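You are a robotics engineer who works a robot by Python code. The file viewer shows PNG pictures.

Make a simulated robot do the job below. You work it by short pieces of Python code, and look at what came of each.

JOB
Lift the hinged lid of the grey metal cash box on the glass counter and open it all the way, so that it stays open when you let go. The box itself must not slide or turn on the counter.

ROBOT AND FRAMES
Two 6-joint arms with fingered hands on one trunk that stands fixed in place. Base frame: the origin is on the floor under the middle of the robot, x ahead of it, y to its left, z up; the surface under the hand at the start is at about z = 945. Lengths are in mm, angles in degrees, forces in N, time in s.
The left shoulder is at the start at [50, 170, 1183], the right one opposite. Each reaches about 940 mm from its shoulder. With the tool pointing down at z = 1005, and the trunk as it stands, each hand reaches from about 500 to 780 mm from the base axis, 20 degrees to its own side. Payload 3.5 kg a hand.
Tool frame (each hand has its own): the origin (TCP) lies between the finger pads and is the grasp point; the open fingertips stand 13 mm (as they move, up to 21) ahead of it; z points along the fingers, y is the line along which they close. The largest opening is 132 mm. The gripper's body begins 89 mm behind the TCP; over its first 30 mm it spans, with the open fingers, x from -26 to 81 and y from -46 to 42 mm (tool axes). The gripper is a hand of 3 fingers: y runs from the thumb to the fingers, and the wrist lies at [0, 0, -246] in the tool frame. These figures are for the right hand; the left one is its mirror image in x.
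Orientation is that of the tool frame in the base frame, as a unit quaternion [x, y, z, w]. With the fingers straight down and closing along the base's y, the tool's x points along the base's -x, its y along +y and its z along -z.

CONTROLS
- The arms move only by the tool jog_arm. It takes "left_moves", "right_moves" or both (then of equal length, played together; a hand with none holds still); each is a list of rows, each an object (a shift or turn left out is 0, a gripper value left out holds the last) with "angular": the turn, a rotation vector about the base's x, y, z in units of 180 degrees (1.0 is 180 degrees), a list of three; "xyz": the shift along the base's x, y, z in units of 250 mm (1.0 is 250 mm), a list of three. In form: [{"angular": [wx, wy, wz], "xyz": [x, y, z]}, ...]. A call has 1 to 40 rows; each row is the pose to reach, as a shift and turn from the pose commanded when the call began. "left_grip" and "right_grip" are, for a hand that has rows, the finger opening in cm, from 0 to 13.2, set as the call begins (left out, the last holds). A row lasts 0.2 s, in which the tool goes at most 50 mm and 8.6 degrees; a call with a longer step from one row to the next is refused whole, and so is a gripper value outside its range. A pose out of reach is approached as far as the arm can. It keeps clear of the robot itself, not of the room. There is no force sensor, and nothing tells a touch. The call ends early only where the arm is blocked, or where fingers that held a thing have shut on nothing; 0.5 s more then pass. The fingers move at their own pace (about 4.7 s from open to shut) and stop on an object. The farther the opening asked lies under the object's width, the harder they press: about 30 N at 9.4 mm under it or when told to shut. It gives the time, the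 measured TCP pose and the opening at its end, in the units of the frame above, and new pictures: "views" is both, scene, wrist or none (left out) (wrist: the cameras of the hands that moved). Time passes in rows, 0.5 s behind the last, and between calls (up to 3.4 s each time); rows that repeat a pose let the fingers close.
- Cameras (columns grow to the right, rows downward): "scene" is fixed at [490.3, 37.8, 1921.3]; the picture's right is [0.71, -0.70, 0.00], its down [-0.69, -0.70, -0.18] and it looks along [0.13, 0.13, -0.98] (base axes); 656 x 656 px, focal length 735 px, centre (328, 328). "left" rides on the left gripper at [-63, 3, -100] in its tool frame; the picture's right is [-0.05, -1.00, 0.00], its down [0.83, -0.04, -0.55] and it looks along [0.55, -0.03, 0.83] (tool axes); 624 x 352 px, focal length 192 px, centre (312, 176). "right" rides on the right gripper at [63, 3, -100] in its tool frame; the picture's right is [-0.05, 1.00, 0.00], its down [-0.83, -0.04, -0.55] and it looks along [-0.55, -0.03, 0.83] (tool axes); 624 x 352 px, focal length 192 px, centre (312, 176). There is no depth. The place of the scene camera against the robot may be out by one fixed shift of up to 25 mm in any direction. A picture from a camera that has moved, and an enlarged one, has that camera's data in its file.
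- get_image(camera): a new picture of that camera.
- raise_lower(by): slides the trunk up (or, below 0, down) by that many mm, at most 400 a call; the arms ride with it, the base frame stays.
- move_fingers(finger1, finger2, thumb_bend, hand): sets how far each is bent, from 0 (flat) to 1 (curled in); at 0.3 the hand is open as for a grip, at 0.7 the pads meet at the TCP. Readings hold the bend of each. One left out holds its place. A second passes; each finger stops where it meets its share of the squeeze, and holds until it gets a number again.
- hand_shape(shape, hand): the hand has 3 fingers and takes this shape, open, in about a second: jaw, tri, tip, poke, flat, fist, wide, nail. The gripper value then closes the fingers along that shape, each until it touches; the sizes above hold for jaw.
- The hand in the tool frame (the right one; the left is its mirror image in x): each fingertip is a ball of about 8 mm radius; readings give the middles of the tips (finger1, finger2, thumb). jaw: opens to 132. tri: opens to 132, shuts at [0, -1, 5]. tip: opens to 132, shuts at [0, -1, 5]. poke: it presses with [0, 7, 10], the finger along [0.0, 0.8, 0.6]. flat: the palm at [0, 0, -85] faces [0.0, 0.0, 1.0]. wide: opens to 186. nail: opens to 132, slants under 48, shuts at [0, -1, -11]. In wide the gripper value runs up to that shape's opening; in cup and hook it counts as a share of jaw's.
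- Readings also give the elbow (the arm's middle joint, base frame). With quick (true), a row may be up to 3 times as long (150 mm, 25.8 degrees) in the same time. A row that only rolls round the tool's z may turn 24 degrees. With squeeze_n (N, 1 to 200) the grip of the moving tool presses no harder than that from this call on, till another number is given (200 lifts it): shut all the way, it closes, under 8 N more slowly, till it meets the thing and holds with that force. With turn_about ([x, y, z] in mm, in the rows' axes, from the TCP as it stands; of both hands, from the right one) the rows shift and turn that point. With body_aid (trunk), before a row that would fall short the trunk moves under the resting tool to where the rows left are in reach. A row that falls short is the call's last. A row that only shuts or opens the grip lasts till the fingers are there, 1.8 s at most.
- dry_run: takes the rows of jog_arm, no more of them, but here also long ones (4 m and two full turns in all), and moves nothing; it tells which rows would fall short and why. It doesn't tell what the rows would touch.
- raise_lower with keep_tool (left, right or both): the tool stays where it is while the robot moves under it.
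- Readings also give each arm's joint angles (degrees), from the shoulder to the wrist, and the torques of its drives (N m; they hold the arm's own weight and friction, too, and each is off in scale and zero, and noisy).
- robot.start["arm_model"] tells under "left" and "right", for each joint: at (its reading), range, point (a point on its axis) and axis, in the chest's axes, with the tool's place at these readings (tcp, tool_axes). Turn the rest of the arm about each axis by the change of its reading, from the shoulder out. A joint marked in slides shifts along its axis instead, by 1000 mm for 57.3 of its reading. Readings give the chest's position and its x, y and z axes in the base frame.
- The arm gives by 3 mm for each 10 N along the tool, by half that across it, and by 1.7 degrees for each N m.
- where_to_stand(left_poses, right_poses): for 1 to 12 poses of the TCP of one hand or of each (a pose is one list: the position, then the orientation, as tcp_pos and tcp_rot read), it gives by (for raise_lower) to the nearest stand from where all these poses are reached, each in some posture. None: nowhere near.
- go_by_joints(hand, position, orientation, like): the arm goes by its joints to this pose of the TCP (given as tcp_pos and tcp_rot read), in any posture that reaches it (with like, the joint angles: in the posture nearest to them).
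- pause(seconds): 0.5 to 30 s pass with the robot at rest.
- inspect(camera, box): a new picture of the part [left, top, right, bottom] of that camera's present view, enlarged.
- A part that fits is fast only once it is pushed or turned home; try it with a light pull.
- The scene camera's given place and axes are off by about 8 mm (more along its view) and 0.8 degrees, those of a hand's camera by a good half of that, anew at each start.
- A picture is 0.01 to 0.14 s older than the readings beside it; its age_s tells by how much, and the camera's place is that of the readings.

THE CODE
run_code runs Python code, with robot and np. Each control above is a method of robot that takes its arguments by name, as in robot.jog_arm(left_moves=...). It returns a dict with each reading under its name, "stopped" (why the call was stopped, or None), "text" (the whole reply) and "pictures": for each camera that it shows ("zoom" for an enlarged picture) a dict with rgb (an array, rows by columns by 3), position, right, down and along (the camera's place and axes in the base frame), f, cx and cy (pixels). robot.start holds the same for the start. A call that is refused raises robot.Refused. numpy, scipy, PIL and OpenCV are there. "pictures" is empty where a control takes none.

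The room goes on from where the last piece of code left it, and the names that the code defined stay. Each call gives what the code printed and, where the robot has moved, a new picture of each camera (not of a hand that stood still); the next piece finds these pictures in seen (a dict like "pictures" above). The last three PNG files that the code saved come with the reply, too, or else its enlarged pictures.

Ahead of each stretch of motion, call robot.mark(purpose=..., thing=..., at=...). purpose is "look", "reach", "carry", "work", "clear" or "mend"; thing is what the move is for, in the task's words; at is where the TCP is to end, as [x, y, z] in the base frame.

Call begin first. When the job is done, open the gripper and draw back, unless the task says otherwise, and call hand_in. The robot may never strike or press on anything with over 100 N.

Request:
begin()

```text
The code runs in /workdir/runs/start0.
clock: 0.0
left_tcp_pos: [683.3, 169.9, 1092.4]
left_tcp_rot: [0.001, 1.0, 0.0, 0.0]
left_opening: 132.1
left_shape: jaw
left_bend: [0.3, 0.3, 0.3]
left_fingertips: [[-11.3, 74.6, 5.2], [12.3, 73.6, 4.1], [0.2, -75.1, 3.6]]
left_joint angles: [0.0, 103.9, 0.0, 13.2, 0.0, -103.8, 90.0]
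left_joint torques: [0.72, 12.93, 1.05, 5.68, 0.15, 0.04, 0.2]
left_elbow: [583.4, 170.9, 1317.0]
right_tcp_pos: [683.1, -169.4, 1079.9]
right_tcp_rot: [0.0, 1.0, 0.0, 0.0]
right_opening: 132.0
right_shape: jaw
right_bend: [0.3, 0.3, 0.3]
right_fingertips: [[11.6, 73.8, 4.1], [-11.4, 74.7, 5.0], [-0.4, -74.4, 4.2]]
right_joint angles: [0.0, 102.8, 0.0, 13.1, 0.0, -102.8, -90.0]
right_joint torques: [-0.33, 15.5, 0.28, 6.0, 0.17, -0.05, -0.07]
right_elbow: [582.9, -170.9, 1302.9]
trunk travel left (down, up): [-668.0, 42.0]
chest position: [0.4, 0.7, 1182.7]
chest axes: [[1.0, 0.0, -0.0004], [0.0, 1.0, 0.0], [0.0004, 0.0, 1.0]]
at 0 s; pictures: scene, right, left
```

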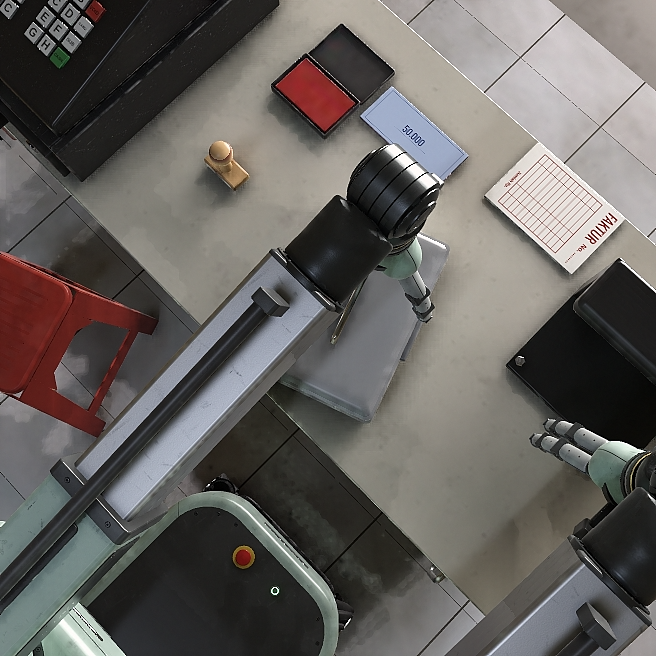

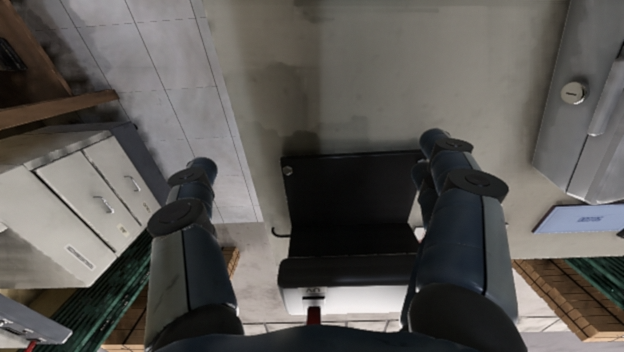

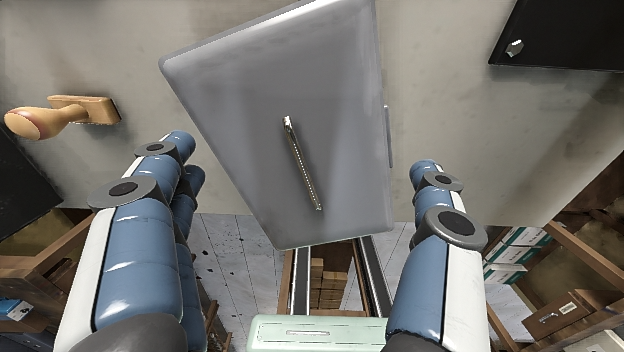

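```python
import pprint
st=robot.start
for k,v in st.items():
    if k not in('pictures','text'): print(k, v)
for c,p in st['pictures'].items():
    print(c,{k:v for k,v in p.items() if k!='rgb'})
a=robot.inspect(camera='scene',box=[260,210,480,430])
b=robot.inspect(camera='right',box=[480,0,624,240])
c=robot.inspect(camera='left',box=[140,0,440,270])
```

```text
stopped None
clock 0.0
left_tcp_pos [683.3, 169.9, 1092.4]
left_tcp_rot [0.001, 1.0, 0.0, 0.0]
left_opening 132.1
left_shape jaw
left_bend [0.3, 0.3, 0.3]
left_fingertips [[-11.3, 74.6, 5.2], [12.3, 73.6, 4.1], [0.2, -75.1, 3.6]]
left_joint angles [0.0, 103.9, 0.0, 13.2, 0.0, -103.8, 90.0]
left_joint torques [0.72, 12.93, 1.05, 5.68, 0.15, 0.04, 0.2]
left_elbow [583.4, 170.9, 1317.0]
right_tcp_pos [683.1, -169.4, 1079.9]
right_tcp_rot [0.0, 1.0, 0.0, 0.0]
right_opening 132.0
right_shape jaw
right_bend [0.3, 0.3, 0.3]
right_fingertips [[11.6, 73.8, 4.1], [-11.4, 74.7, 5.0], [-0.4, -74.4, 4.2]]
right_joint angles [0.0, 102.8, 0.0, 13.1, 0.0, -102.8, -90.0]
right_joint torques [-0.33, 15.5, 0.28, 6.0, 0.17, -0.05, -0.07]
right_elbow [582.9, -170.9, 1302.9]
trunk travel left (down, up) [-668.0, 42.0]
chest position [0.4, 0.7, 1182.7]
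chest axes [[1.0, 0.0, -0.0004], [0.0, 1.0, 0.0], [0.0004, 0.0, 1.0]]
arm_model {'left': {'at': [-0.01, 103.88, 0.01, 13.25, -0.01, -103.83, 89.98], 'range': [[-107.0, 107.0], [38.0, 138.0], [0.0, 0.0], [0.0, 16.0], [-164.0, 164.0], [-115.0, 115.0], [-172.0, 172.0]], 'point': [[49.6, 170.0, -129.3], [49.5, 170.0, 0.7], [340.7, 169.9, 72.8], [584.6, 169.9, 133.2], [584.6, 169.9, 133.2], [681.6, 169.9, 157.2], [681.7, 169.9, 92.2]], 'axis': [[-0.0004, 0.0, 1.0], [-0.0001, -1.0, 0.0], [0.0, 0.0, 0.0], [0.9707, -0.0001, 0.2403], [-0.9707, 0.0001, -0.2403], [-0.0001, -1.0, -0.0002], [-0.0013, -0.0002, 1.0]], 'slides': [False, False, False, True, False, False, False], 'tcp': [681.9, 170.0, -89.2], 'tool_axes': [[-1.0, 0.0004, -0.0013], [0.0004, 1.0, 0.0002], [0.0013, 0.0002, -1.0]]}, 'right': {'at': [0.0, 102.81, 0.0, 13.07, 0.0, -102.81, -90.0], 'range': [[-107.0, 107.0], [38.0, 138.0], [0.0, 0.0], [0.0, 16.0], [-164.0, 164.0], [-115.0, 115.0], [-172.0, 172.0]], 'point': [[49.6, -170.0, -129.3], [49.5, -170.0, 0.7], [342.0, -170.0, 67.4], [583.9, -170.0, 122.5], [583.9, -170.0, 122.5], [681.4, -170.0, 144.7], [681.5, -170.0, 79.7]], 'axis': [[0.0004, 0.0, -1.0], [0.0, -1.0, 0.0], [0.0, 0.0, 0.0], [0.975, 0.0, 0.2221], [0.975, 0.0, 0.2221], [0.0, -1.0, 0.0], [0.0004, 0.0, -1.0]], 'slides': [False, False, False, True, False, False, False], 'tcp': [681.5, -170.0, -101.7], 'tool_axes': [[-1.0, 0.0001, -0.0004], [0.0001, 1.0, 0.0], [0.0004, 0.0, -1.0]]}}
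scene {'position': array([ 490.3,   37.8, 1921.3]), 'right': array([ 0.7099, -0.7043,  0.    ]), 'down': array([-0.6922, -0.6976, -0.1849]), 'along': array([ 0.1302,  0.1312, -0.9828]), 'f': 734.7, 'cx': 328.0, 'cy': 328.0, 'age_s': 0.027}
right {'position': array([ 619.7, -166.4, 1180. ]), 'right': array([ 4.960e-02,  9.987e-01, -1.000e-04]), 'down': array([ 0.8318, -0.0412,  0.5535]), 'along': array([ 0.5529, -0.0275, -0.8329]), 'f': 191.8, 'cx': 312.0, 'cy': 176.0, 'age_s': 0.027}
left {'position': array([ 746.1,  173.7, 1192.1]), 'right': array([ 5.150e-02, -9.987e-01, -9.000e-04]), 'down': array([-0.8308, -0.0434,  0.5548]), 'along': array([-0.5542, -0.0278, -0.832 ]), 'f': 191.8, 'cx': 312.0, 'cy': 176.0, 'age_s': 0.028}
at 0 s; pictures: 002_zoom.png, 003_zoom.png, 004_zoom.png
```

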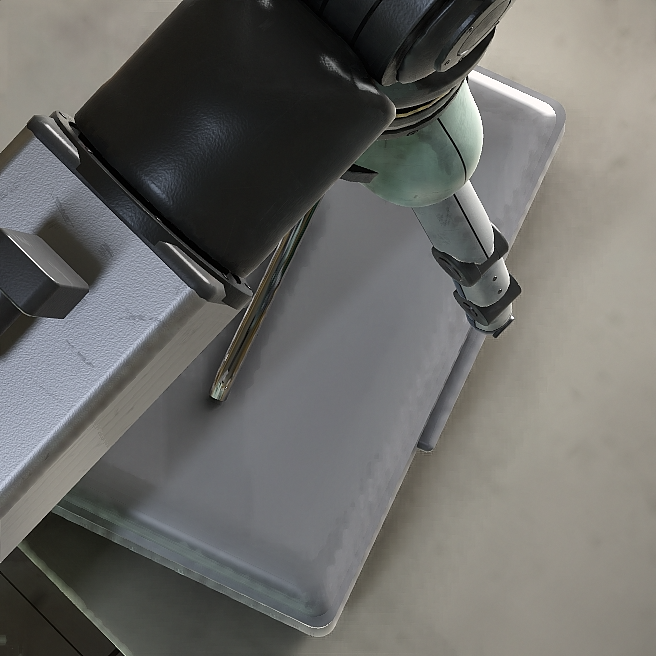

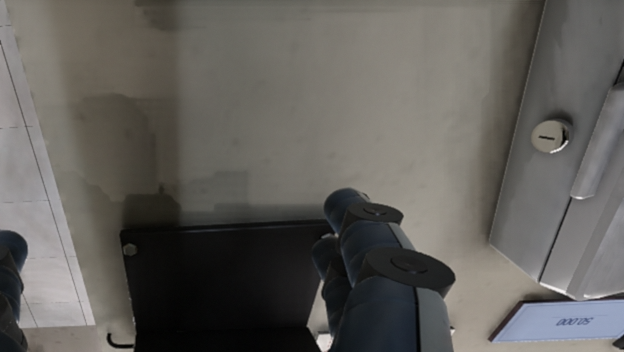

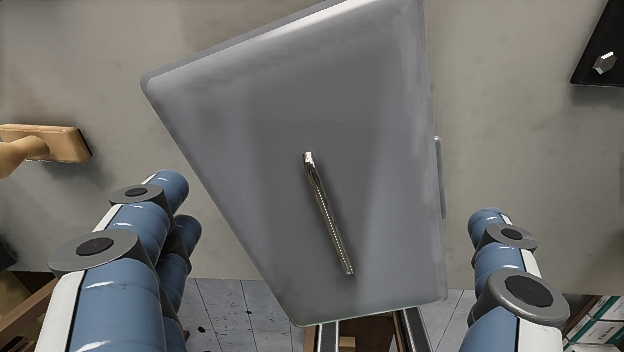

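```python
Z={}
Z['r1']=robot.inspect(camera='right',box=[500,20,624,150])['pictures']['zoom']
Z['r2']=robot.inspect(camera='right',box=[500,130,624,230])['pictures']['zoom']
Z['l1']=robot.inspect(camera='left',box=[240,100,380,220])['pictures']['zoom']
for k,p in Z.items(): print(k,{k:v for k,v in p.items() if k!='rgb'})
```

```text
r1 {'position': array([ 619.7, -166.4, 1180. ]), 'right': array([ 4.960e-02,  9.987e-01, -1.000e-04]), 'down': array([ 0.8318, -0.0412,  0.5535]), 'along': array([ 0.5529, -0.0275, -0.8329]), 'f': 519.4, 'cx': -220.8, 'cy': 422.4, 'age_s': 0.027}
r2 {'position': array([ 619.7, -166.4, 1180. ]), 'right': array([ 4.960e-02,  9.987e-01, -1.000e-04]), 'down': array([ 0.8318, -0.0412,  0.5535]), 'along': array([ 0.5529, -0.0275, -0.8329]), 'f': 675.3, 'cx': -474.2, 'cy': 161.9, 'age_s': 0.027}
l1 {'position': array([ 746.1,  173.7, 1192.1]), 'right': array([ 5.150e-02, -9.987e-01, -9.000e-04]), 'down': array([-0.8308, -0.0434,  0.5548]), 'along': array([-0.5542, -0.0278, -0.832 ]), 'f': 562.7, 'cx': 317.9, 'cy': 222.9, 'age_s': 0.028}
at 0 s; pictures: 005_zoom.png, 006_zoom.png, 007_zoom.png
```

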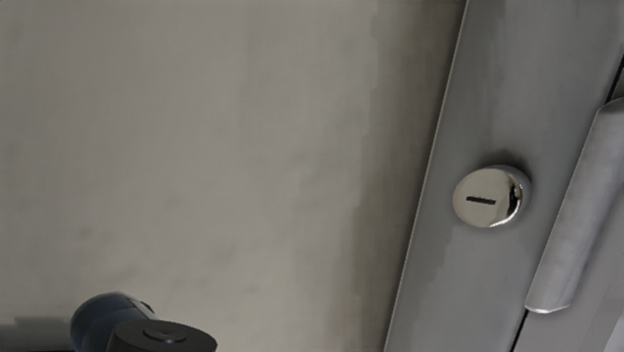

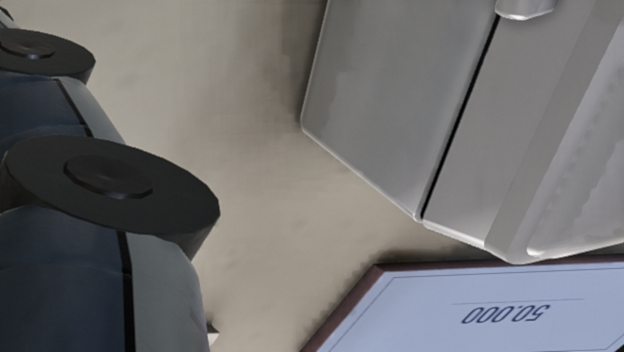

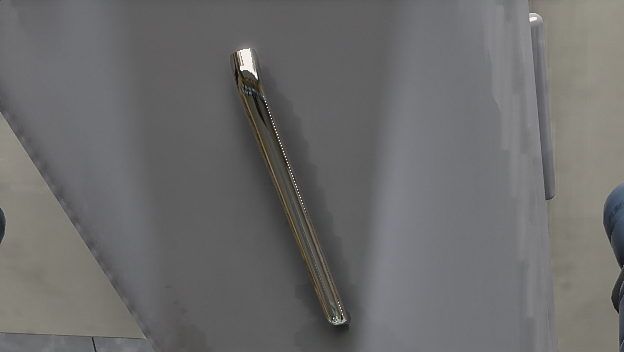

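```python
from PIL import Image
P0=st['pictures']
def ray(p,u,v):
    d=np.array(p['along'])+np.array(p['right'])*(u-p['cx'])/p['f']+np.array(p['down'])*(v-p['cy'])/p['f']
    return np.array(p['position'],float),d/np.linalg.norm(d)
def onz(p,u,v,z):
    o,d=ray(p,u,v); return o+d*(z-o[2])/d[2]
def tri(*rs):
    A=np.zeros((3,3));b=np.zeros(3)
    for o,d in rs:
        M=np.eye(3)-np.outer(d,d);A+=M;b+=M@o
    x=np.linalg.solve(A,b)
    return x,[round(float(np.linalg.norm(np.cross(x-o,d))),1) for o,d in rs]
def proj(p,X):
    r=np.array(X,float)-p['position']
    z=r@p['along']
    return np.stack([p['cx']+p['f']*(r@p['right'])/z,p['cy']+p['f']*(r@p['down'])/z],-1)
np.set_printoptions(precision=1,suppress=True)
Z['s0']=a['pictures']['zoom'];Z['r0']=b['pictures']['zoom'];Z['l0']=c['pictures']['zoom']
print('front near top corner',tri(ray(Z['s0'],326,636),ray(Z['l0'],447,299)))
print('front far top corner',tri(ray(Z['s0'],566,112),ray(Z['r2'],512,260)))
print('lip near',tri(ray(Z['s0'],428,451),ray(Z['l0'],444,219),ray(Z['r1'],607,104)))
print('lip far',tri(ray(Z['l0'],438,137),ray(Z['r1'],545,310)))
print('handle near',tri(ray(Z['s0'],217,397),ray(Z['l0'],350,273)))
print('bottom far',onz(Z['r2'],301,125,945),onz(Z['r1'],468,0,945),onz(Z['r1'],385,350,945),onz(P0['right'],570,0,945))
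for z in (1020,1030,1040):
    print(z,onz(Z['l0'],138,80,z),onz(Z['l0'],296,328,z),onz(Z['l0'],448,300,z),onz(Z['l0'],424,0,z),onz(Z['l0'],328,0,z))
    print(z,onz(Z['s0'],326,640,z),onz(Z['s0'],570,110,z),onz(Z['s0'],55,513,z))
Z['s1']=robot.inspect(camera='scene',box=[300,270,380,350])['pictures']['zoom']
Z['r3']=robot.inspect(camera='right',box=[520,0,624,58])['pictures']['zoom']
Image.fromarray(P0['left']['rgb']).resize((1872,1056),Image.LANCZOS).save('l.png')
Image.fromarray(P0['right']['rgb']).resize((1872,1056),Image.LANCZOS).save('r.png')
Image.fromarray(Z['s1']['rgb']).save('s1.png')
```

```text
front near top corner (array([ 557.3,   47.3, 1020.4]), [9.8, 9.8])
front far top corner (array([ 782. ,  124.9, 1027. ]), [9.1, 9.1])
lip near (array([ 641.2,   70.3, 1005.3]), [10.7, 8.5, 3.3])
lip far (array([ 703.5,  101.6, 1003.9]), [1.5, 1.5])
handle near (array([ 597.2,  148.6, 1032.1]), [9.7, 9.7])
bottom far [773.3 138.8 945. ] [609.1  77.3 945. ] [747.5 128.7 945. ] [594.5  70.8 945. ]
1020 [ 731.4  293.2 1020. ] [ 496.2  211.2 1020. ] [ 551.    54.4 1020. ] [ 775.   132.6 1020. ] [ 772.5  181.8 1020. ]
1020 [ 561.1   37.7 1020. ] [ 795.2  122.3 1020. ] [ 518.7  153.1 1020. ]
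1030 [ 732.3  286.3 1030. ] [ 510.7  209.  1030. ] [ 562.3   61.4 1030. ] [ 773.3  135.  1030. ] [ 770.9  181.3 1030. ]
1030 [ 560.3   37.7 1030. ] [ 791.9  121.3 1030. ] [ 518.4  151.8 1030. ]
1040 [ 733.1  279.3 1040. ] [ 525.2  206.8 1040. ] [ 573.7   68.3 1040. ] [ 771.6  137.3 1040. ] [ 769.4  180.8 1040. ]
1040 [ 559.5   37.7 1040. ] [ 788.5  120.4 1040. ] [ 518.1  150.5 1040. ]
at 0 s; pictures: l.png, r.png, s1.png
```

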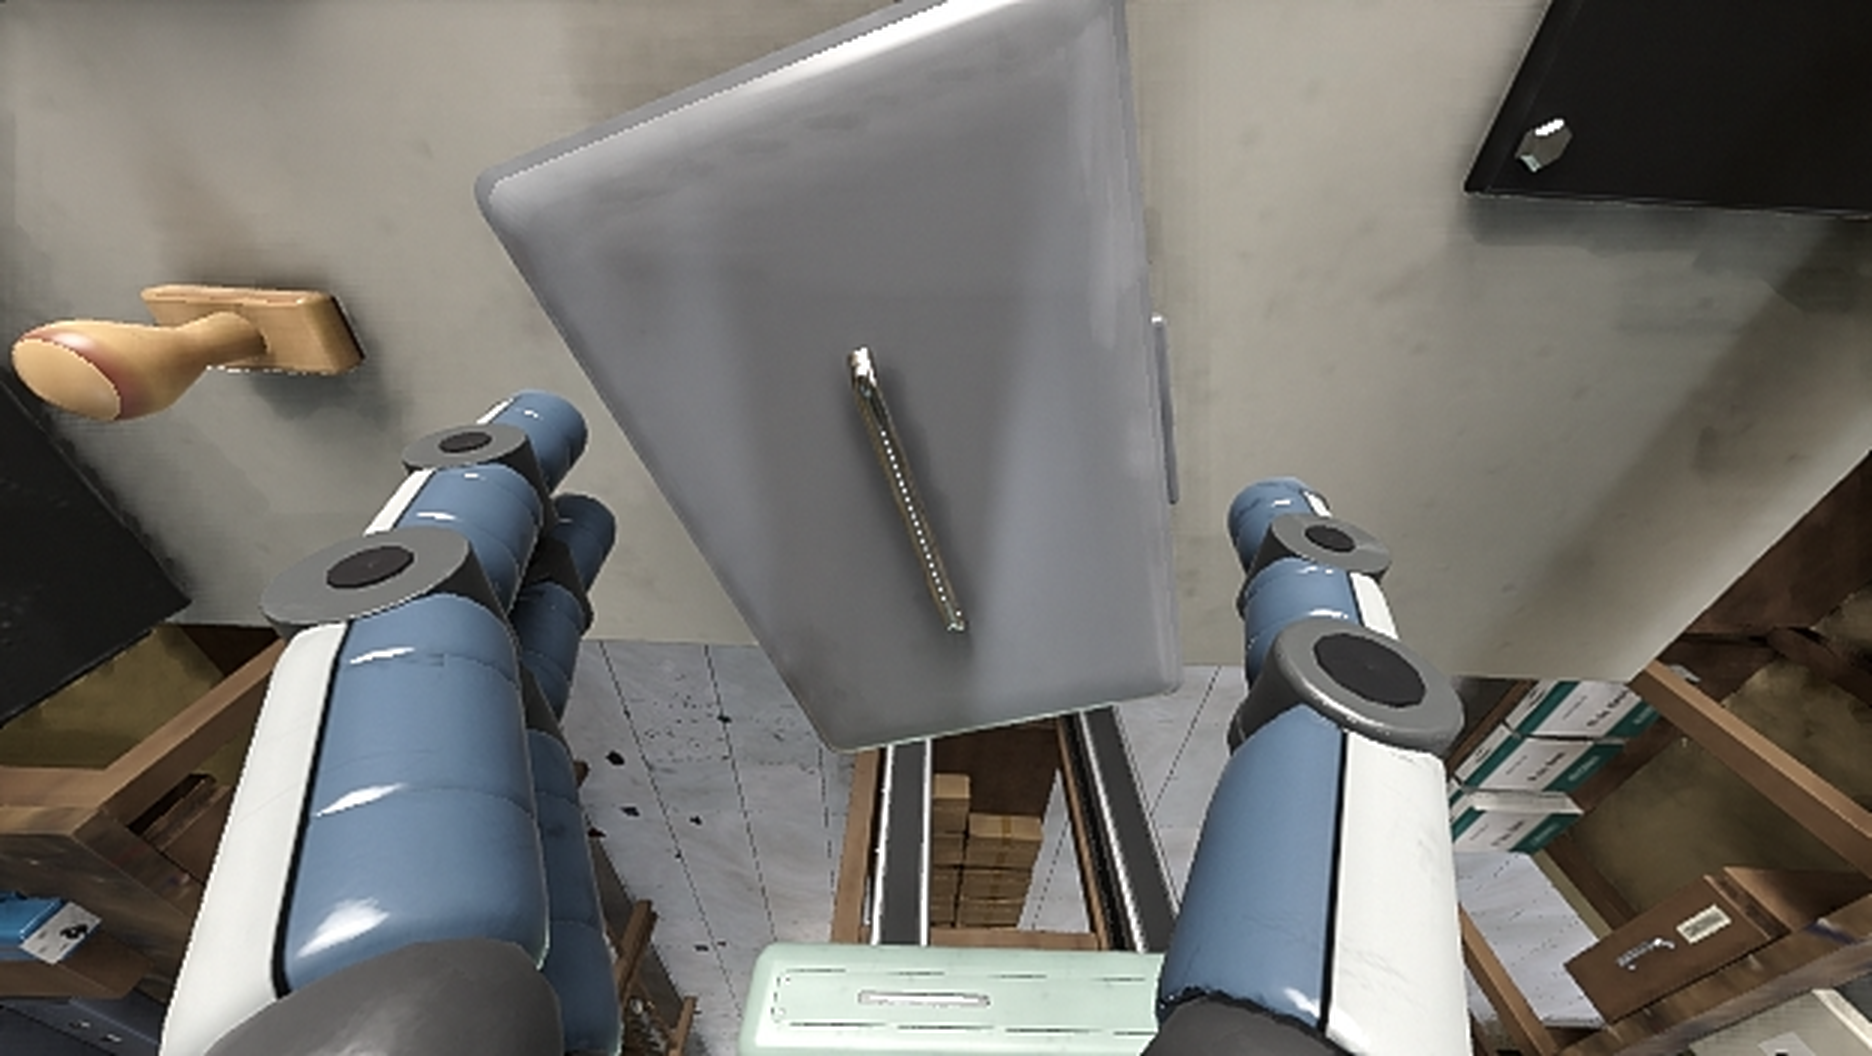

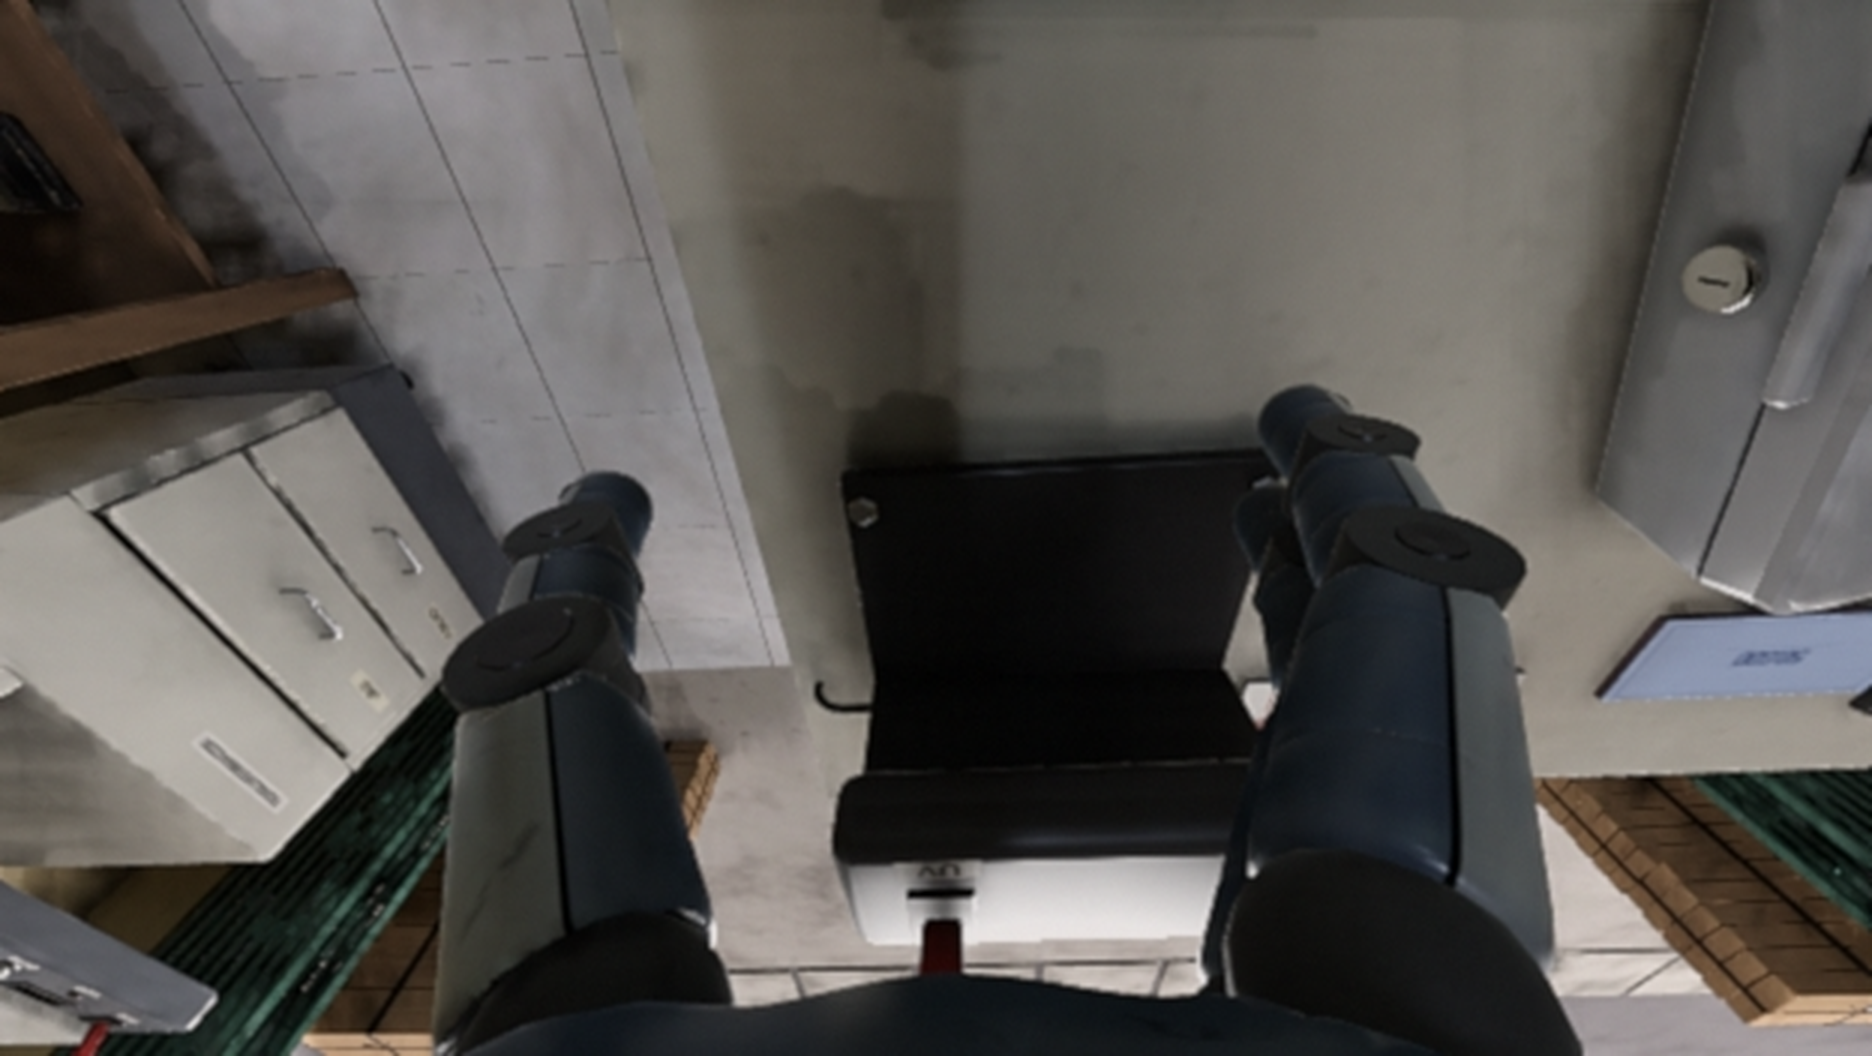

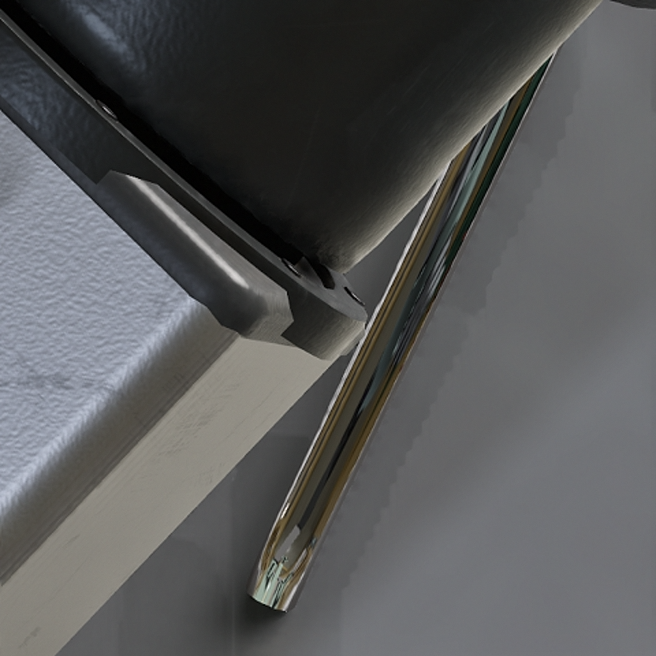

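```python
import cv2
from scipy.spatial.transform import Rotation as Rot, Slerp
def mosaic(cam,k=3):
    base=robot.get_image(camera=cam)['pictures'][cam]
    H,W=base['rgb'].shape[:2]
    out=cv2.resize(base['rgb'],(W*k,H*k),interpolation=cv2.INTER_CUBIC)
    F=base['f']*k;cx=base['cx']*k;cy=base['cy']*k
    for i in range(k):
        for j in range(k):
            z=robot.inspect(camera=cam,box=[round(W*i/k),round(H*j/k),round(W*(i+1)/k),round(H*(j+1)/k)])['pictures']['zoom']
            s=F/z['f']
            M=np.array([[s,0,cx-s*z['cx']+0.5*s-0.5],[0,s,cy-s*z['cy']+0.5*s-0.5]])
            w=cv2.warpAffine(z['rgb'],M,(W*k,H*k),flags=cv2.INTER_LINEAR,borderMode=cv2.BORDER_REPLICATE)
            m=cv2.warpAffine(np.ones(z['rgb'].shape[:2],np.uint8),M,(W*k,H*k),flags=cv2.INTER_NEAREST)>0
            out[m]=w[m]
    p=dict(base);p.update(rgb=out,f=F,cx=cx,cy=cy);return p
M0={c_:mosaic(c_,k) for c_,k in (('scene',2),('left',3),('right',3))}
for c_ in M0: Image.fromarray(M0[c_]['rgb']).save(f'm0_{c_}.png')
```

```text
at 0 s; pictures: m0_scene.png, m0_left.png, m0_right.png
```

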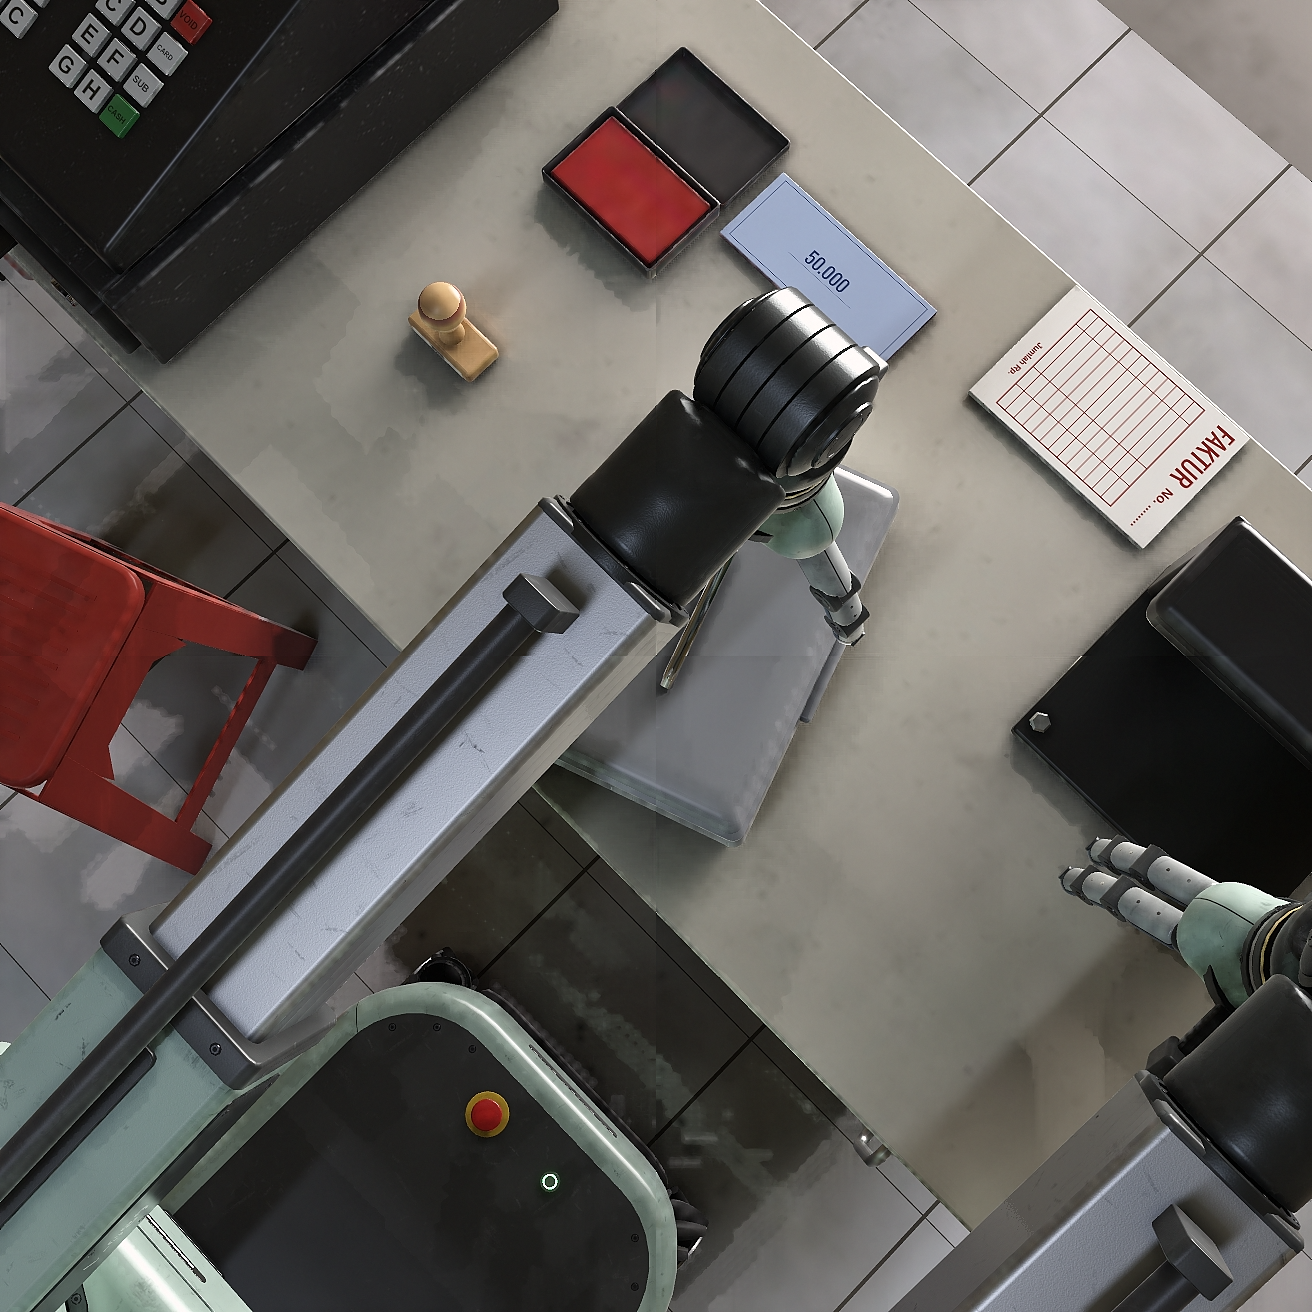

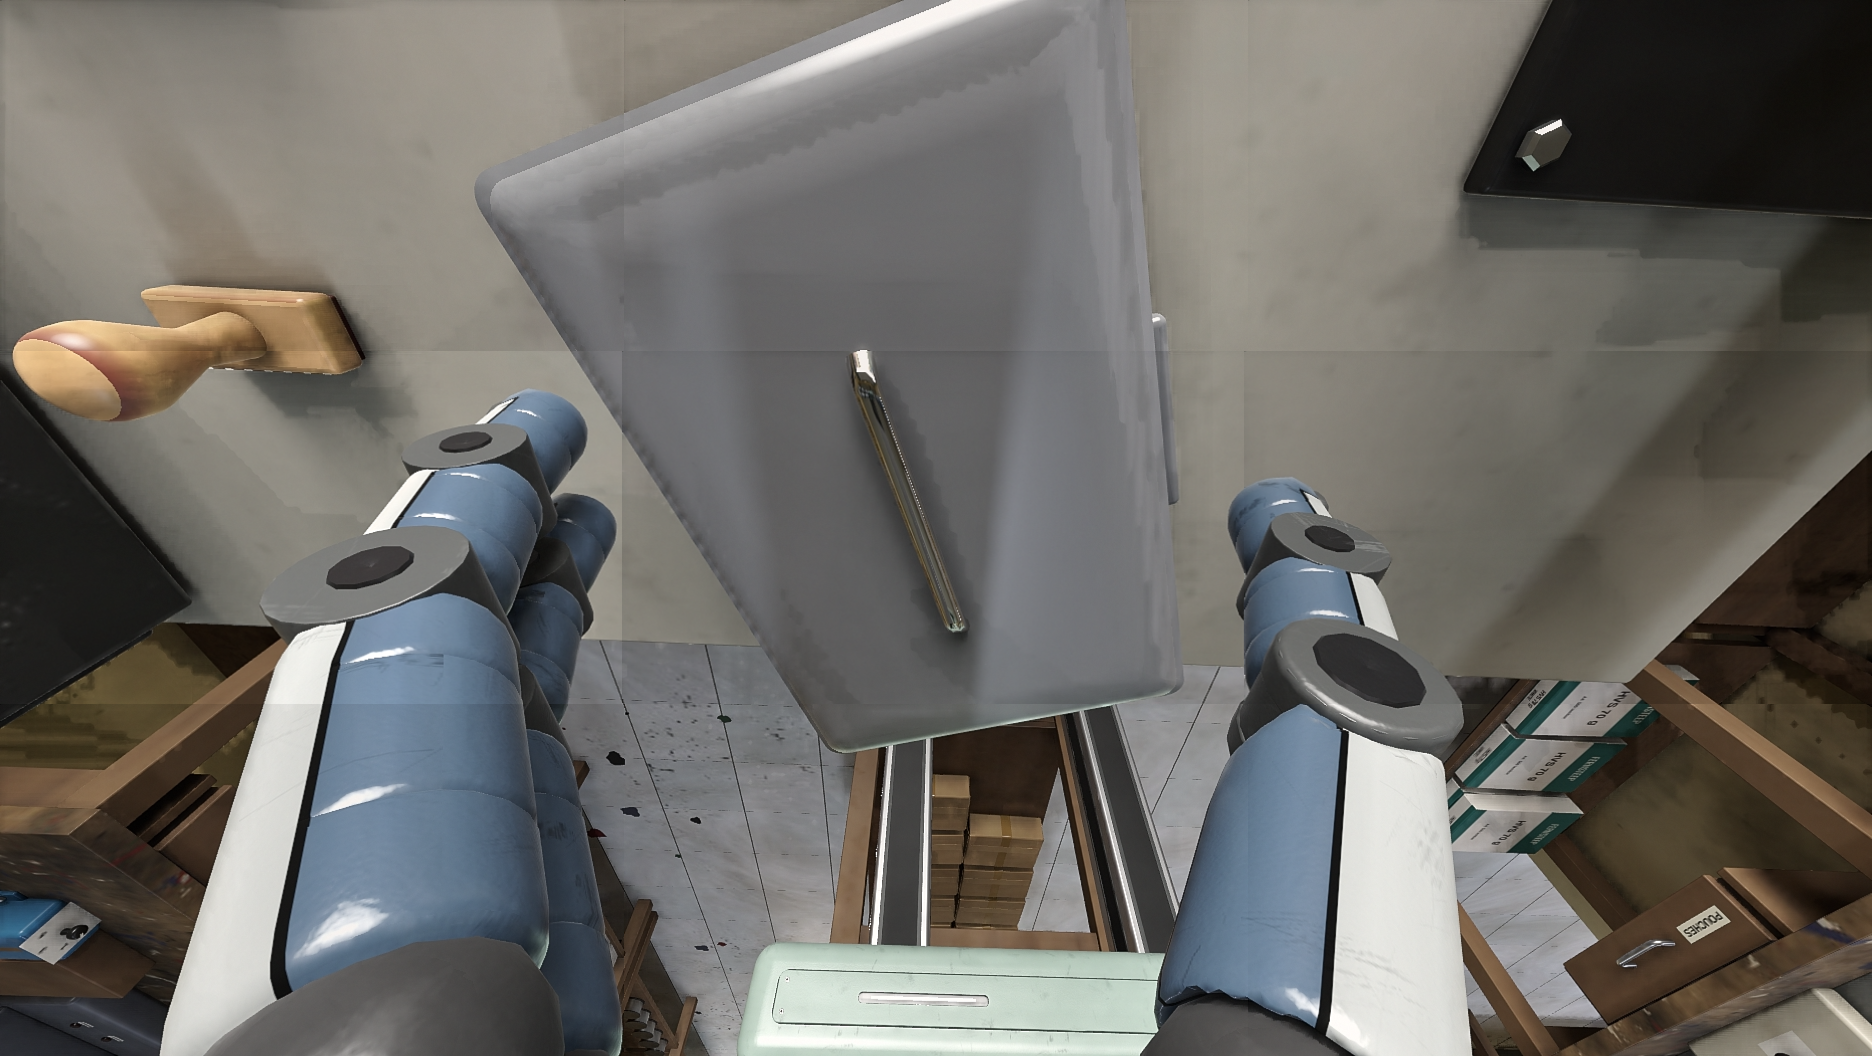

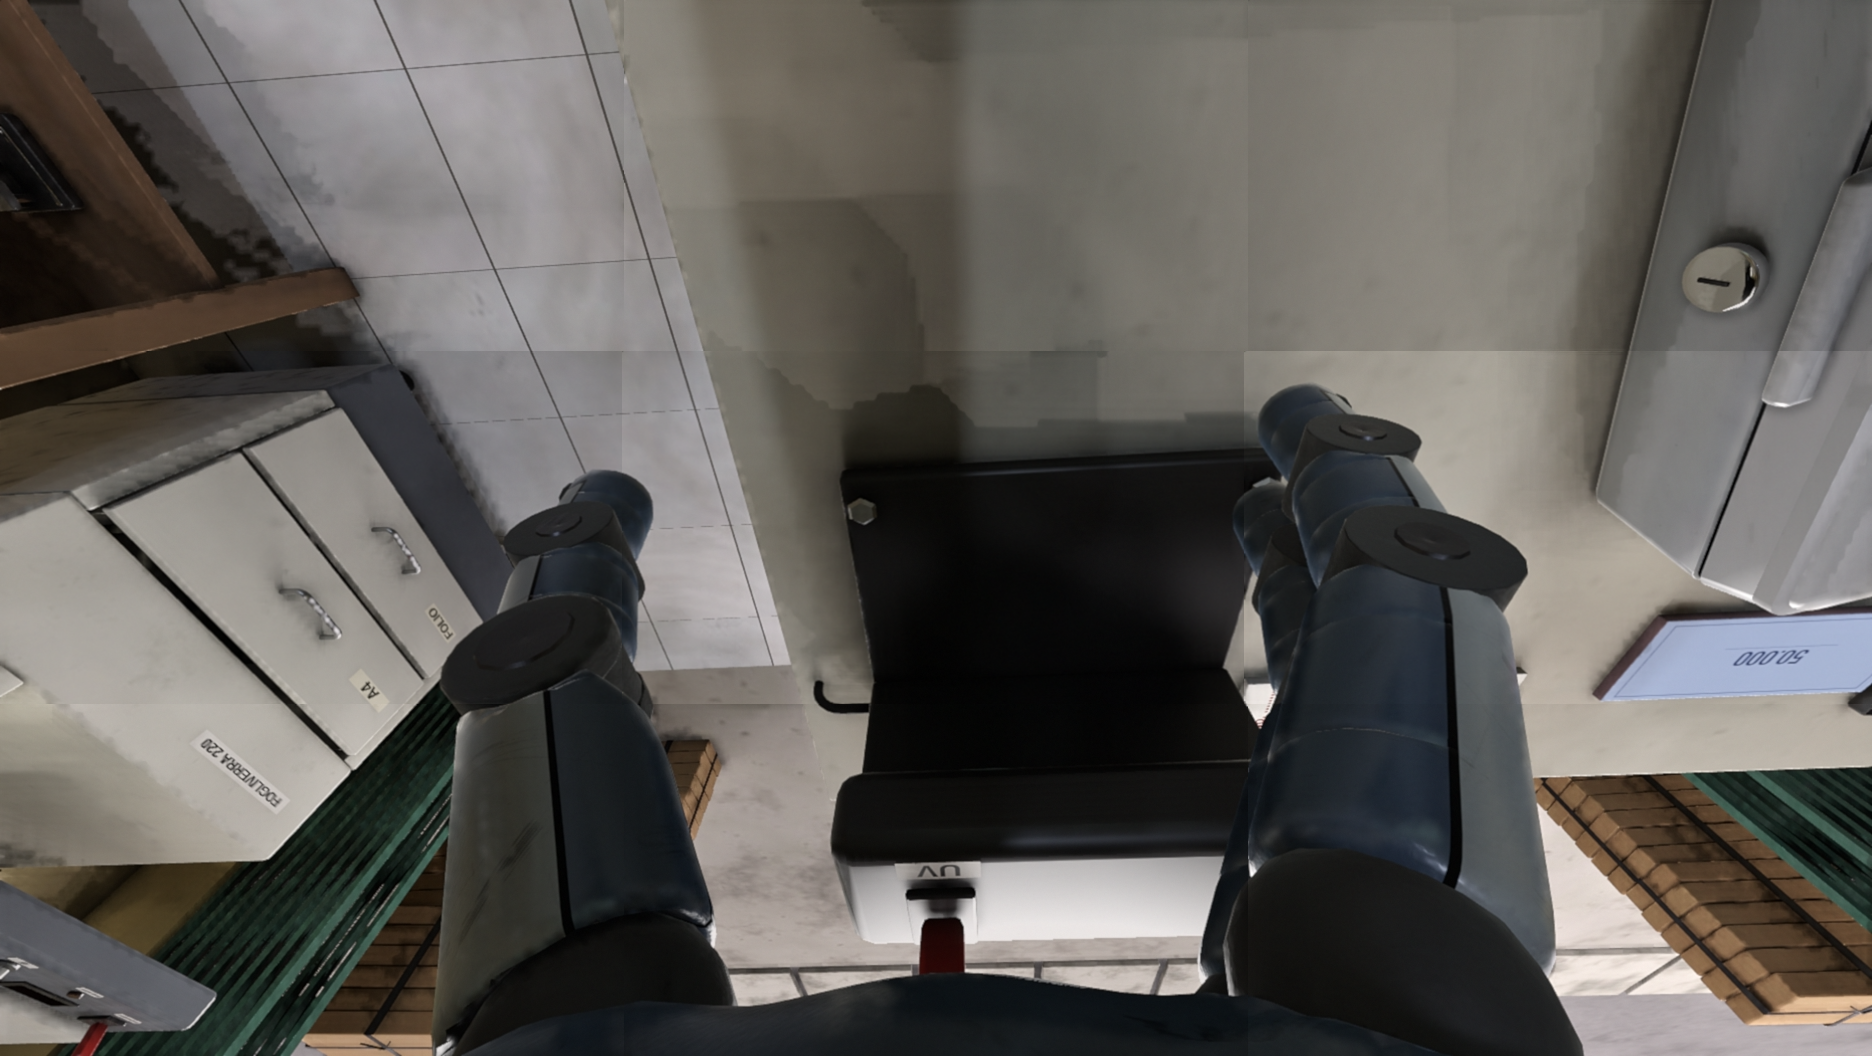

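```python
S,L,R_=M0['scene'],M0['left'],M0['right']
print('register corner',onz(S,163,362,950),onz(L,190,600,950),onz(S,557,10,950))
for z in (1000,1020,1040,1060): print(z,'drawer top corner',onz(S,103,297,z),'body front',onz(S,108,250,z+25))
for z in (1080,1120,1160): print(z,'body edge',onz(S,297,0,z))
print('stamp top',tri(ray(S,441,298),ray(L,68,380)),onz(S,480,365,950),onz(L,350,330,950))
print('uv corner',onz(S,1012,731,955),onz(L,1467,187,955),onz(R_,843,470,955))
print('uv hood',[onz(R_,835,855,z) for z in (1020,1040,1060)],[onz(S,1147,612,z) for z in (1020,1040,1060)])
print('counter edge',onz(L,600,640,945),onz(L,1640,682,945),onz(S,540,792,945))
def tool_of(r,h): return np.array(r[h+'_tcp_pos'],float),Rot.from_quat(r[h+'_tcp_rot'])
pl,Rl=tool_of(st,'left');pr,Rr=tool_of(st,'right')
for nm,p,(t,Rt),h in (('L',L,(pl,Rl),'left'),('R',R_,(pr,Rr),'right')):
    print(nm,proj(p,t+Rt.apply(st[h+'_fingertips'])),proj(S,t+Rt.apply(st[h+'_fingertips'])))
def on_tool_x(p,u,v,t,Rt,x):
    o,d=ray(p,u,v);o=Rt.inv().apply(o-t);d=Rt.inv().apply(d);return o+d*(x-o[0])/d[0]
print('thumb joints',on_tool_x(L,1330,538,pl,Rl,-10),on_tool_x(L,1368,670,pl,Rl,-11))
yaw=np.radians(20)
A=np.array([np.cos(yaw),np.sin(yaw),0]);N=np.array([-np.sin(yaw),np.cos(yaw),0]);UP=np.array([0,0,1.])
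def ori(theta,lean):
    R0=Rot.from_matrix(np.stack([-A,N,-UP],1))
    return Rot.from_rotvec(A*np.radians(90-theta))*Rot.from_rotvec(-N*np.radians(lean))*R0
sh=np.array([50,-170,1183.])
Hc=np.array([615,251,1003.])-22*A
for lean in (15,20,25):
  for phi,th in ((0,35),(0,40),(30,45),(60,55),(90,70),(105,80),(120,90)):
    p=Hc+170*(-N*np.cos(np.radians(phi))+UP*np.sin(np.radians(phi)))+12*(N*np.sin(np.radians(phi))+UP*np.cos(np.radians(phi)))
    z=ori(th,lean).apply([0,0,1]);w=p-246*z
    print(lean,phi,th,p,w,round(np.linalg.norm(w-sh)),round(np.degrees(np.arccos(z@(w-sh)/np.linalg.norm(w-sh)))))
```

```text
register corner [521.6 558.5 950. ] [515.6 574.8 950. ] [906.9 560.7 950. ]
1000 drawer top corner [ 521.9  594.6 1000. ] body front [ 544.9  602.1 1025. ]
1020 drawer top corner [ 521.2  582.5 1020. ] body front [ 543.6  589.5 1045. ]
1040 drawer top corner [ 520.5  570.5 1040. ] body front [ 542.4  576.9 1065. ]
1060 drawer top corner [ 519.8  558.4 1060. ] body front [ 541.2  564.3 1085. ]
1080 body edge [ 738.7  612.3 1080. ]
1120 body edge [ 726.9  584.9 1120. ]
1160 body edge [ 715.1  557.6 1160. ]
stamp top (array([ 676. ,  422.4, 1029.4]), [0.3, 0.3]) [677.4 400.9 950. ] [670.1 411.6 950. ]
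uv corner [750.2 -35.3 955. ] [743.2 -14.8 955. ] [ 736.4 -213.2  955. ]
uv hood [array([ 933.6, -236.2, 1020. ]), array([ 894.4, -227.5, 1040. ]), array([ 855.1, -218.8, 1060. ])] [array([ 848.3,  -39. , 1020. ]), array([ 840.3,  -37.3, 1040. ]), array([ 832.4,  -35.6, 1060. ])]
counter edge [491.3 360.5 945. ] [ 488.6 -281.6  945. ] [500.2 157.1 945. ]
L [[ 565.6  433.9]
 [ 600.2  535.5]
 [1289.4  521.4]] [[655.3 434.8]
 [628.1 462.1]
 [822.9 622.9]]
R [[1307.6  439.2]
 [1277.5  532.9]
 [ 592.8  521.2]] [[1046.7  873.6]
 [1072.3  844. ]
 [1257.7 1048.9]]
thumb joints [-10.  -66.9 -18. ] [-11.  -53.  -49.6]
15 0 35 [ 652.5   83.7 1015. ] [ 659.2 -121.  1151.3] 612 86
15 0 40 [ 652.5   83.7 1015. ] [ 654.9 -109.1 1167.7] 608 85
15 30 45 [ 642.6  110.8 1098.4] [ 640.3  -68.9 1266.4] 605 88
15 60 55 [ 619.8  173.4 1156.2] [ 606.6   23.5 1350.9] 613 89
15 90 70 [ 590.2  254.8 1173. ] [ 558.2  156.6 1396.3] 641 90
15 105 80 [ 575.3  295.7 1164.1] [ 529.6  235.2 1398.1] 664 91
15 120 90 [ 561.7  333.1 1144.2] [ 501.9  311.3 1381.8] 690 93
20 0 35 [ 652.5   83.7 1015. ] [ 638.2 -123.  1147.6] 591 81
20 0 40 [ 652.5   83.7 1015. ] [ 634.  -111.5 1163.6] 587 80
20 30 45 [ 642.6  110.8 1098.4] [ 619.5  -71.6 1261.9] 583 83
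20 60 55 [ 619.8  173.4 1156.2] [ 586.1   20.  1345.6] 592 84
20 90 70 [ 590.2  254.8 1173. ] [ 538.2  151.7 1390.2] 620 85
20 105 80 [ 575.3  295.7 1164.1] [ 510.   229.2 1391.8] 644 87
20 120 90 [ 561.7  333.1 1144.2] [ 482.6  304.3 1375.4] 670 89
25 0 35 [ 652.5   83.7 1015. ] [ 617.2 -123.4 1142.9] 571 76
25 0 40 [ 652.5   83.7 1015. ] [ 613.2 -112.3 1158.3] 567 75
25 30 45 [ 642.6  110.8 1098.4] [ 598.9  -72.9 1256. ] 562 77
25 60 55 [ 619.8  173.4 1156.2] [ 565.9   17.6 1338.9] 571 78
25 90 70 [ 590.2  254.8 1173. ] [ 518.6  147.5 1382.5] 600 80
25 105 80 [ 575.3  295.7 1164.1] [ 490.9  223.8 1383.7] 624 82
25 120 90 [ 561.7  333.1 1144.2] [ 464.   297.6 1367.2] 651 84
at 0 s; pictures: none, as the robot has not moved
```

```python
cmd={'left':(pl.copy(),Rl),'right':(pr.copy(),Rr)}
def rows_from(h,poses):
    p0,R0=cmd[h]
    return [{'xyz':[float(x) for x in (p-p0)/250],'angular':[float(x) for x in (R*R0.inv()).as_rotvec()/np.pi]} for p,R in poses]
def ease(n):
    t=np.arange(1,n+1)/n; return 0.5-0.5*np.cos(np.pi*t)
def line(h,p1,R1,n,bow=np.zeros(3)):
    p0,R0=cmd[h];rv=(R1*R0.inv()).as_rotvec()
    return [(p0+(np.array(p1)-p0)*s+4*s*(1-s)*np.array(bow),Rot.from_rotvec(rv*s)*R0) for s in ease(n)]
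Fc=np.array([670.5,98,1003.])  # middle of the seam on the front face (first guess)
Rg=ori(35,15)
thumb_pre=Fc-22*A-50*N-4*UP
p_pre=thumb_pre-Rg.apply([0,-34,11])
PR=line('right',p_pre,Rg,15)
pL=np.array([560,490,1200.]);RL=Rot.from_euler('z',75,degrees=True)*Rl
PL=line('left',pL,RL,15,bow=[15,10,15])
print(p_pre)
print(robot.dry_run(left_moves=rows_from('left',PL),right_moves=rows_from('right',PR))['text'])
```

```text
[ 660.6   52.7 1032.9]
every row is in reach
left fingertips at the last pose, as now bent (base frame): [[491.0, 521.0, 1195.0], [485.0, 498.0, 1195.0], [632.0, 471.0, 1196.0]]
right fingertips at the last pose, as now bent (base frame): [[633.0, 95.0, 1089.0], [657.0, 98.0, 1093.0], [674.0, 15.0, 970.0]]
at 0 s; pictures: scene
```

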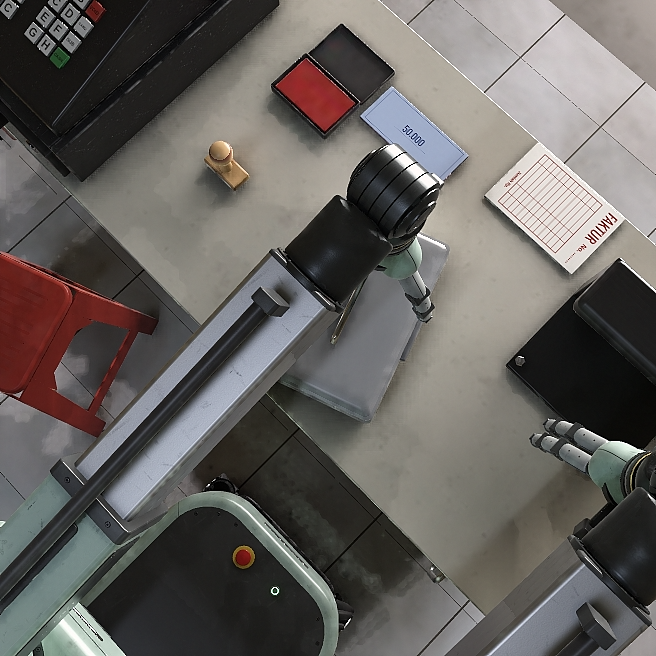

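```python
def go(left=None,right=None,**kw):
    args={}
    if left is not None: args['left_moves']=rows_from('left',left)
    if right is not None: args['right_moves']=rows_from('right',right)
    r=robot.jog_arm(**args,**kw)
    if left is not None: cmd['left']=left[-1]
    if right is not None: cmd['right']=right[-1]
    print(r['text'])
    return r
robot.mark(purpose='reach',thing='hinged lid of the grey metal cash box',at=[float(x) for x in p_pre])
r1=go(left=PL,right=PR,right_grip=5.2)
```

```text
clock: 4.4
left_tcp_pos: [558.6, 489.6, 1199.3]
left_tcp_rot: [-0.607, 0.795, 0.001, 0.0]
left_opening: 132.1
left_shape: jaw
left_bend: [0.3, 0.3, 0.3]
left_fingertips: [[-11.3, 74.6, 5.2], [12.3, 73.6, 4.1], [0.2, -75.1, 3.6]]
left_joint angles: [32.0, 113.8, 0.0, 13.5, -0.2, -113.9, 132.7]
left_joint torques: [0.28, 12.77, 1.2, 10.24, 0.12, -0.01, 0.24]
left_elbow: [483.6, 440.2, 1408.7]
right_tcp_pos: [658.4, 50.4, 1033.0]
right_tcp_rot: [-0.094, 0.877, 0.47, 0.034]
right_opening: 51.6
right_shape: jaw
right_bend: [0.55, 0.55, 0.54]
right_fingertips: [[12.6, 33.6, 5.0], [-11.4, 32.3, 4.2], [-0.3, -34.6, 4.2]]
right_joint angles: [-1.6, 88.9, 0.0, 11.2, 56.2, -89.8, -101.5]
right_joint torques: [-0.31, 15.42, 0.25, -0.27, 0.94, -0.07, -0.04]
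right_elbow: [564.3, -156.2, 1168.5]
left joints allow a turn about the tool's z of: [300.0, -40.0]
right joints allow a turn about the tool's z of: [270.0, -70.0]
trunk travel left (down, up): [-668.0, 42.0]
chest position: [0.2, 1.2, 1182.7]
chest axes: [[1.0, 0.0, -0.0002], [0.0, 1.0, -0.0004], [0.0002, 0.0004, 1.0]]
at 4 s; pictures: scene, right, left
```

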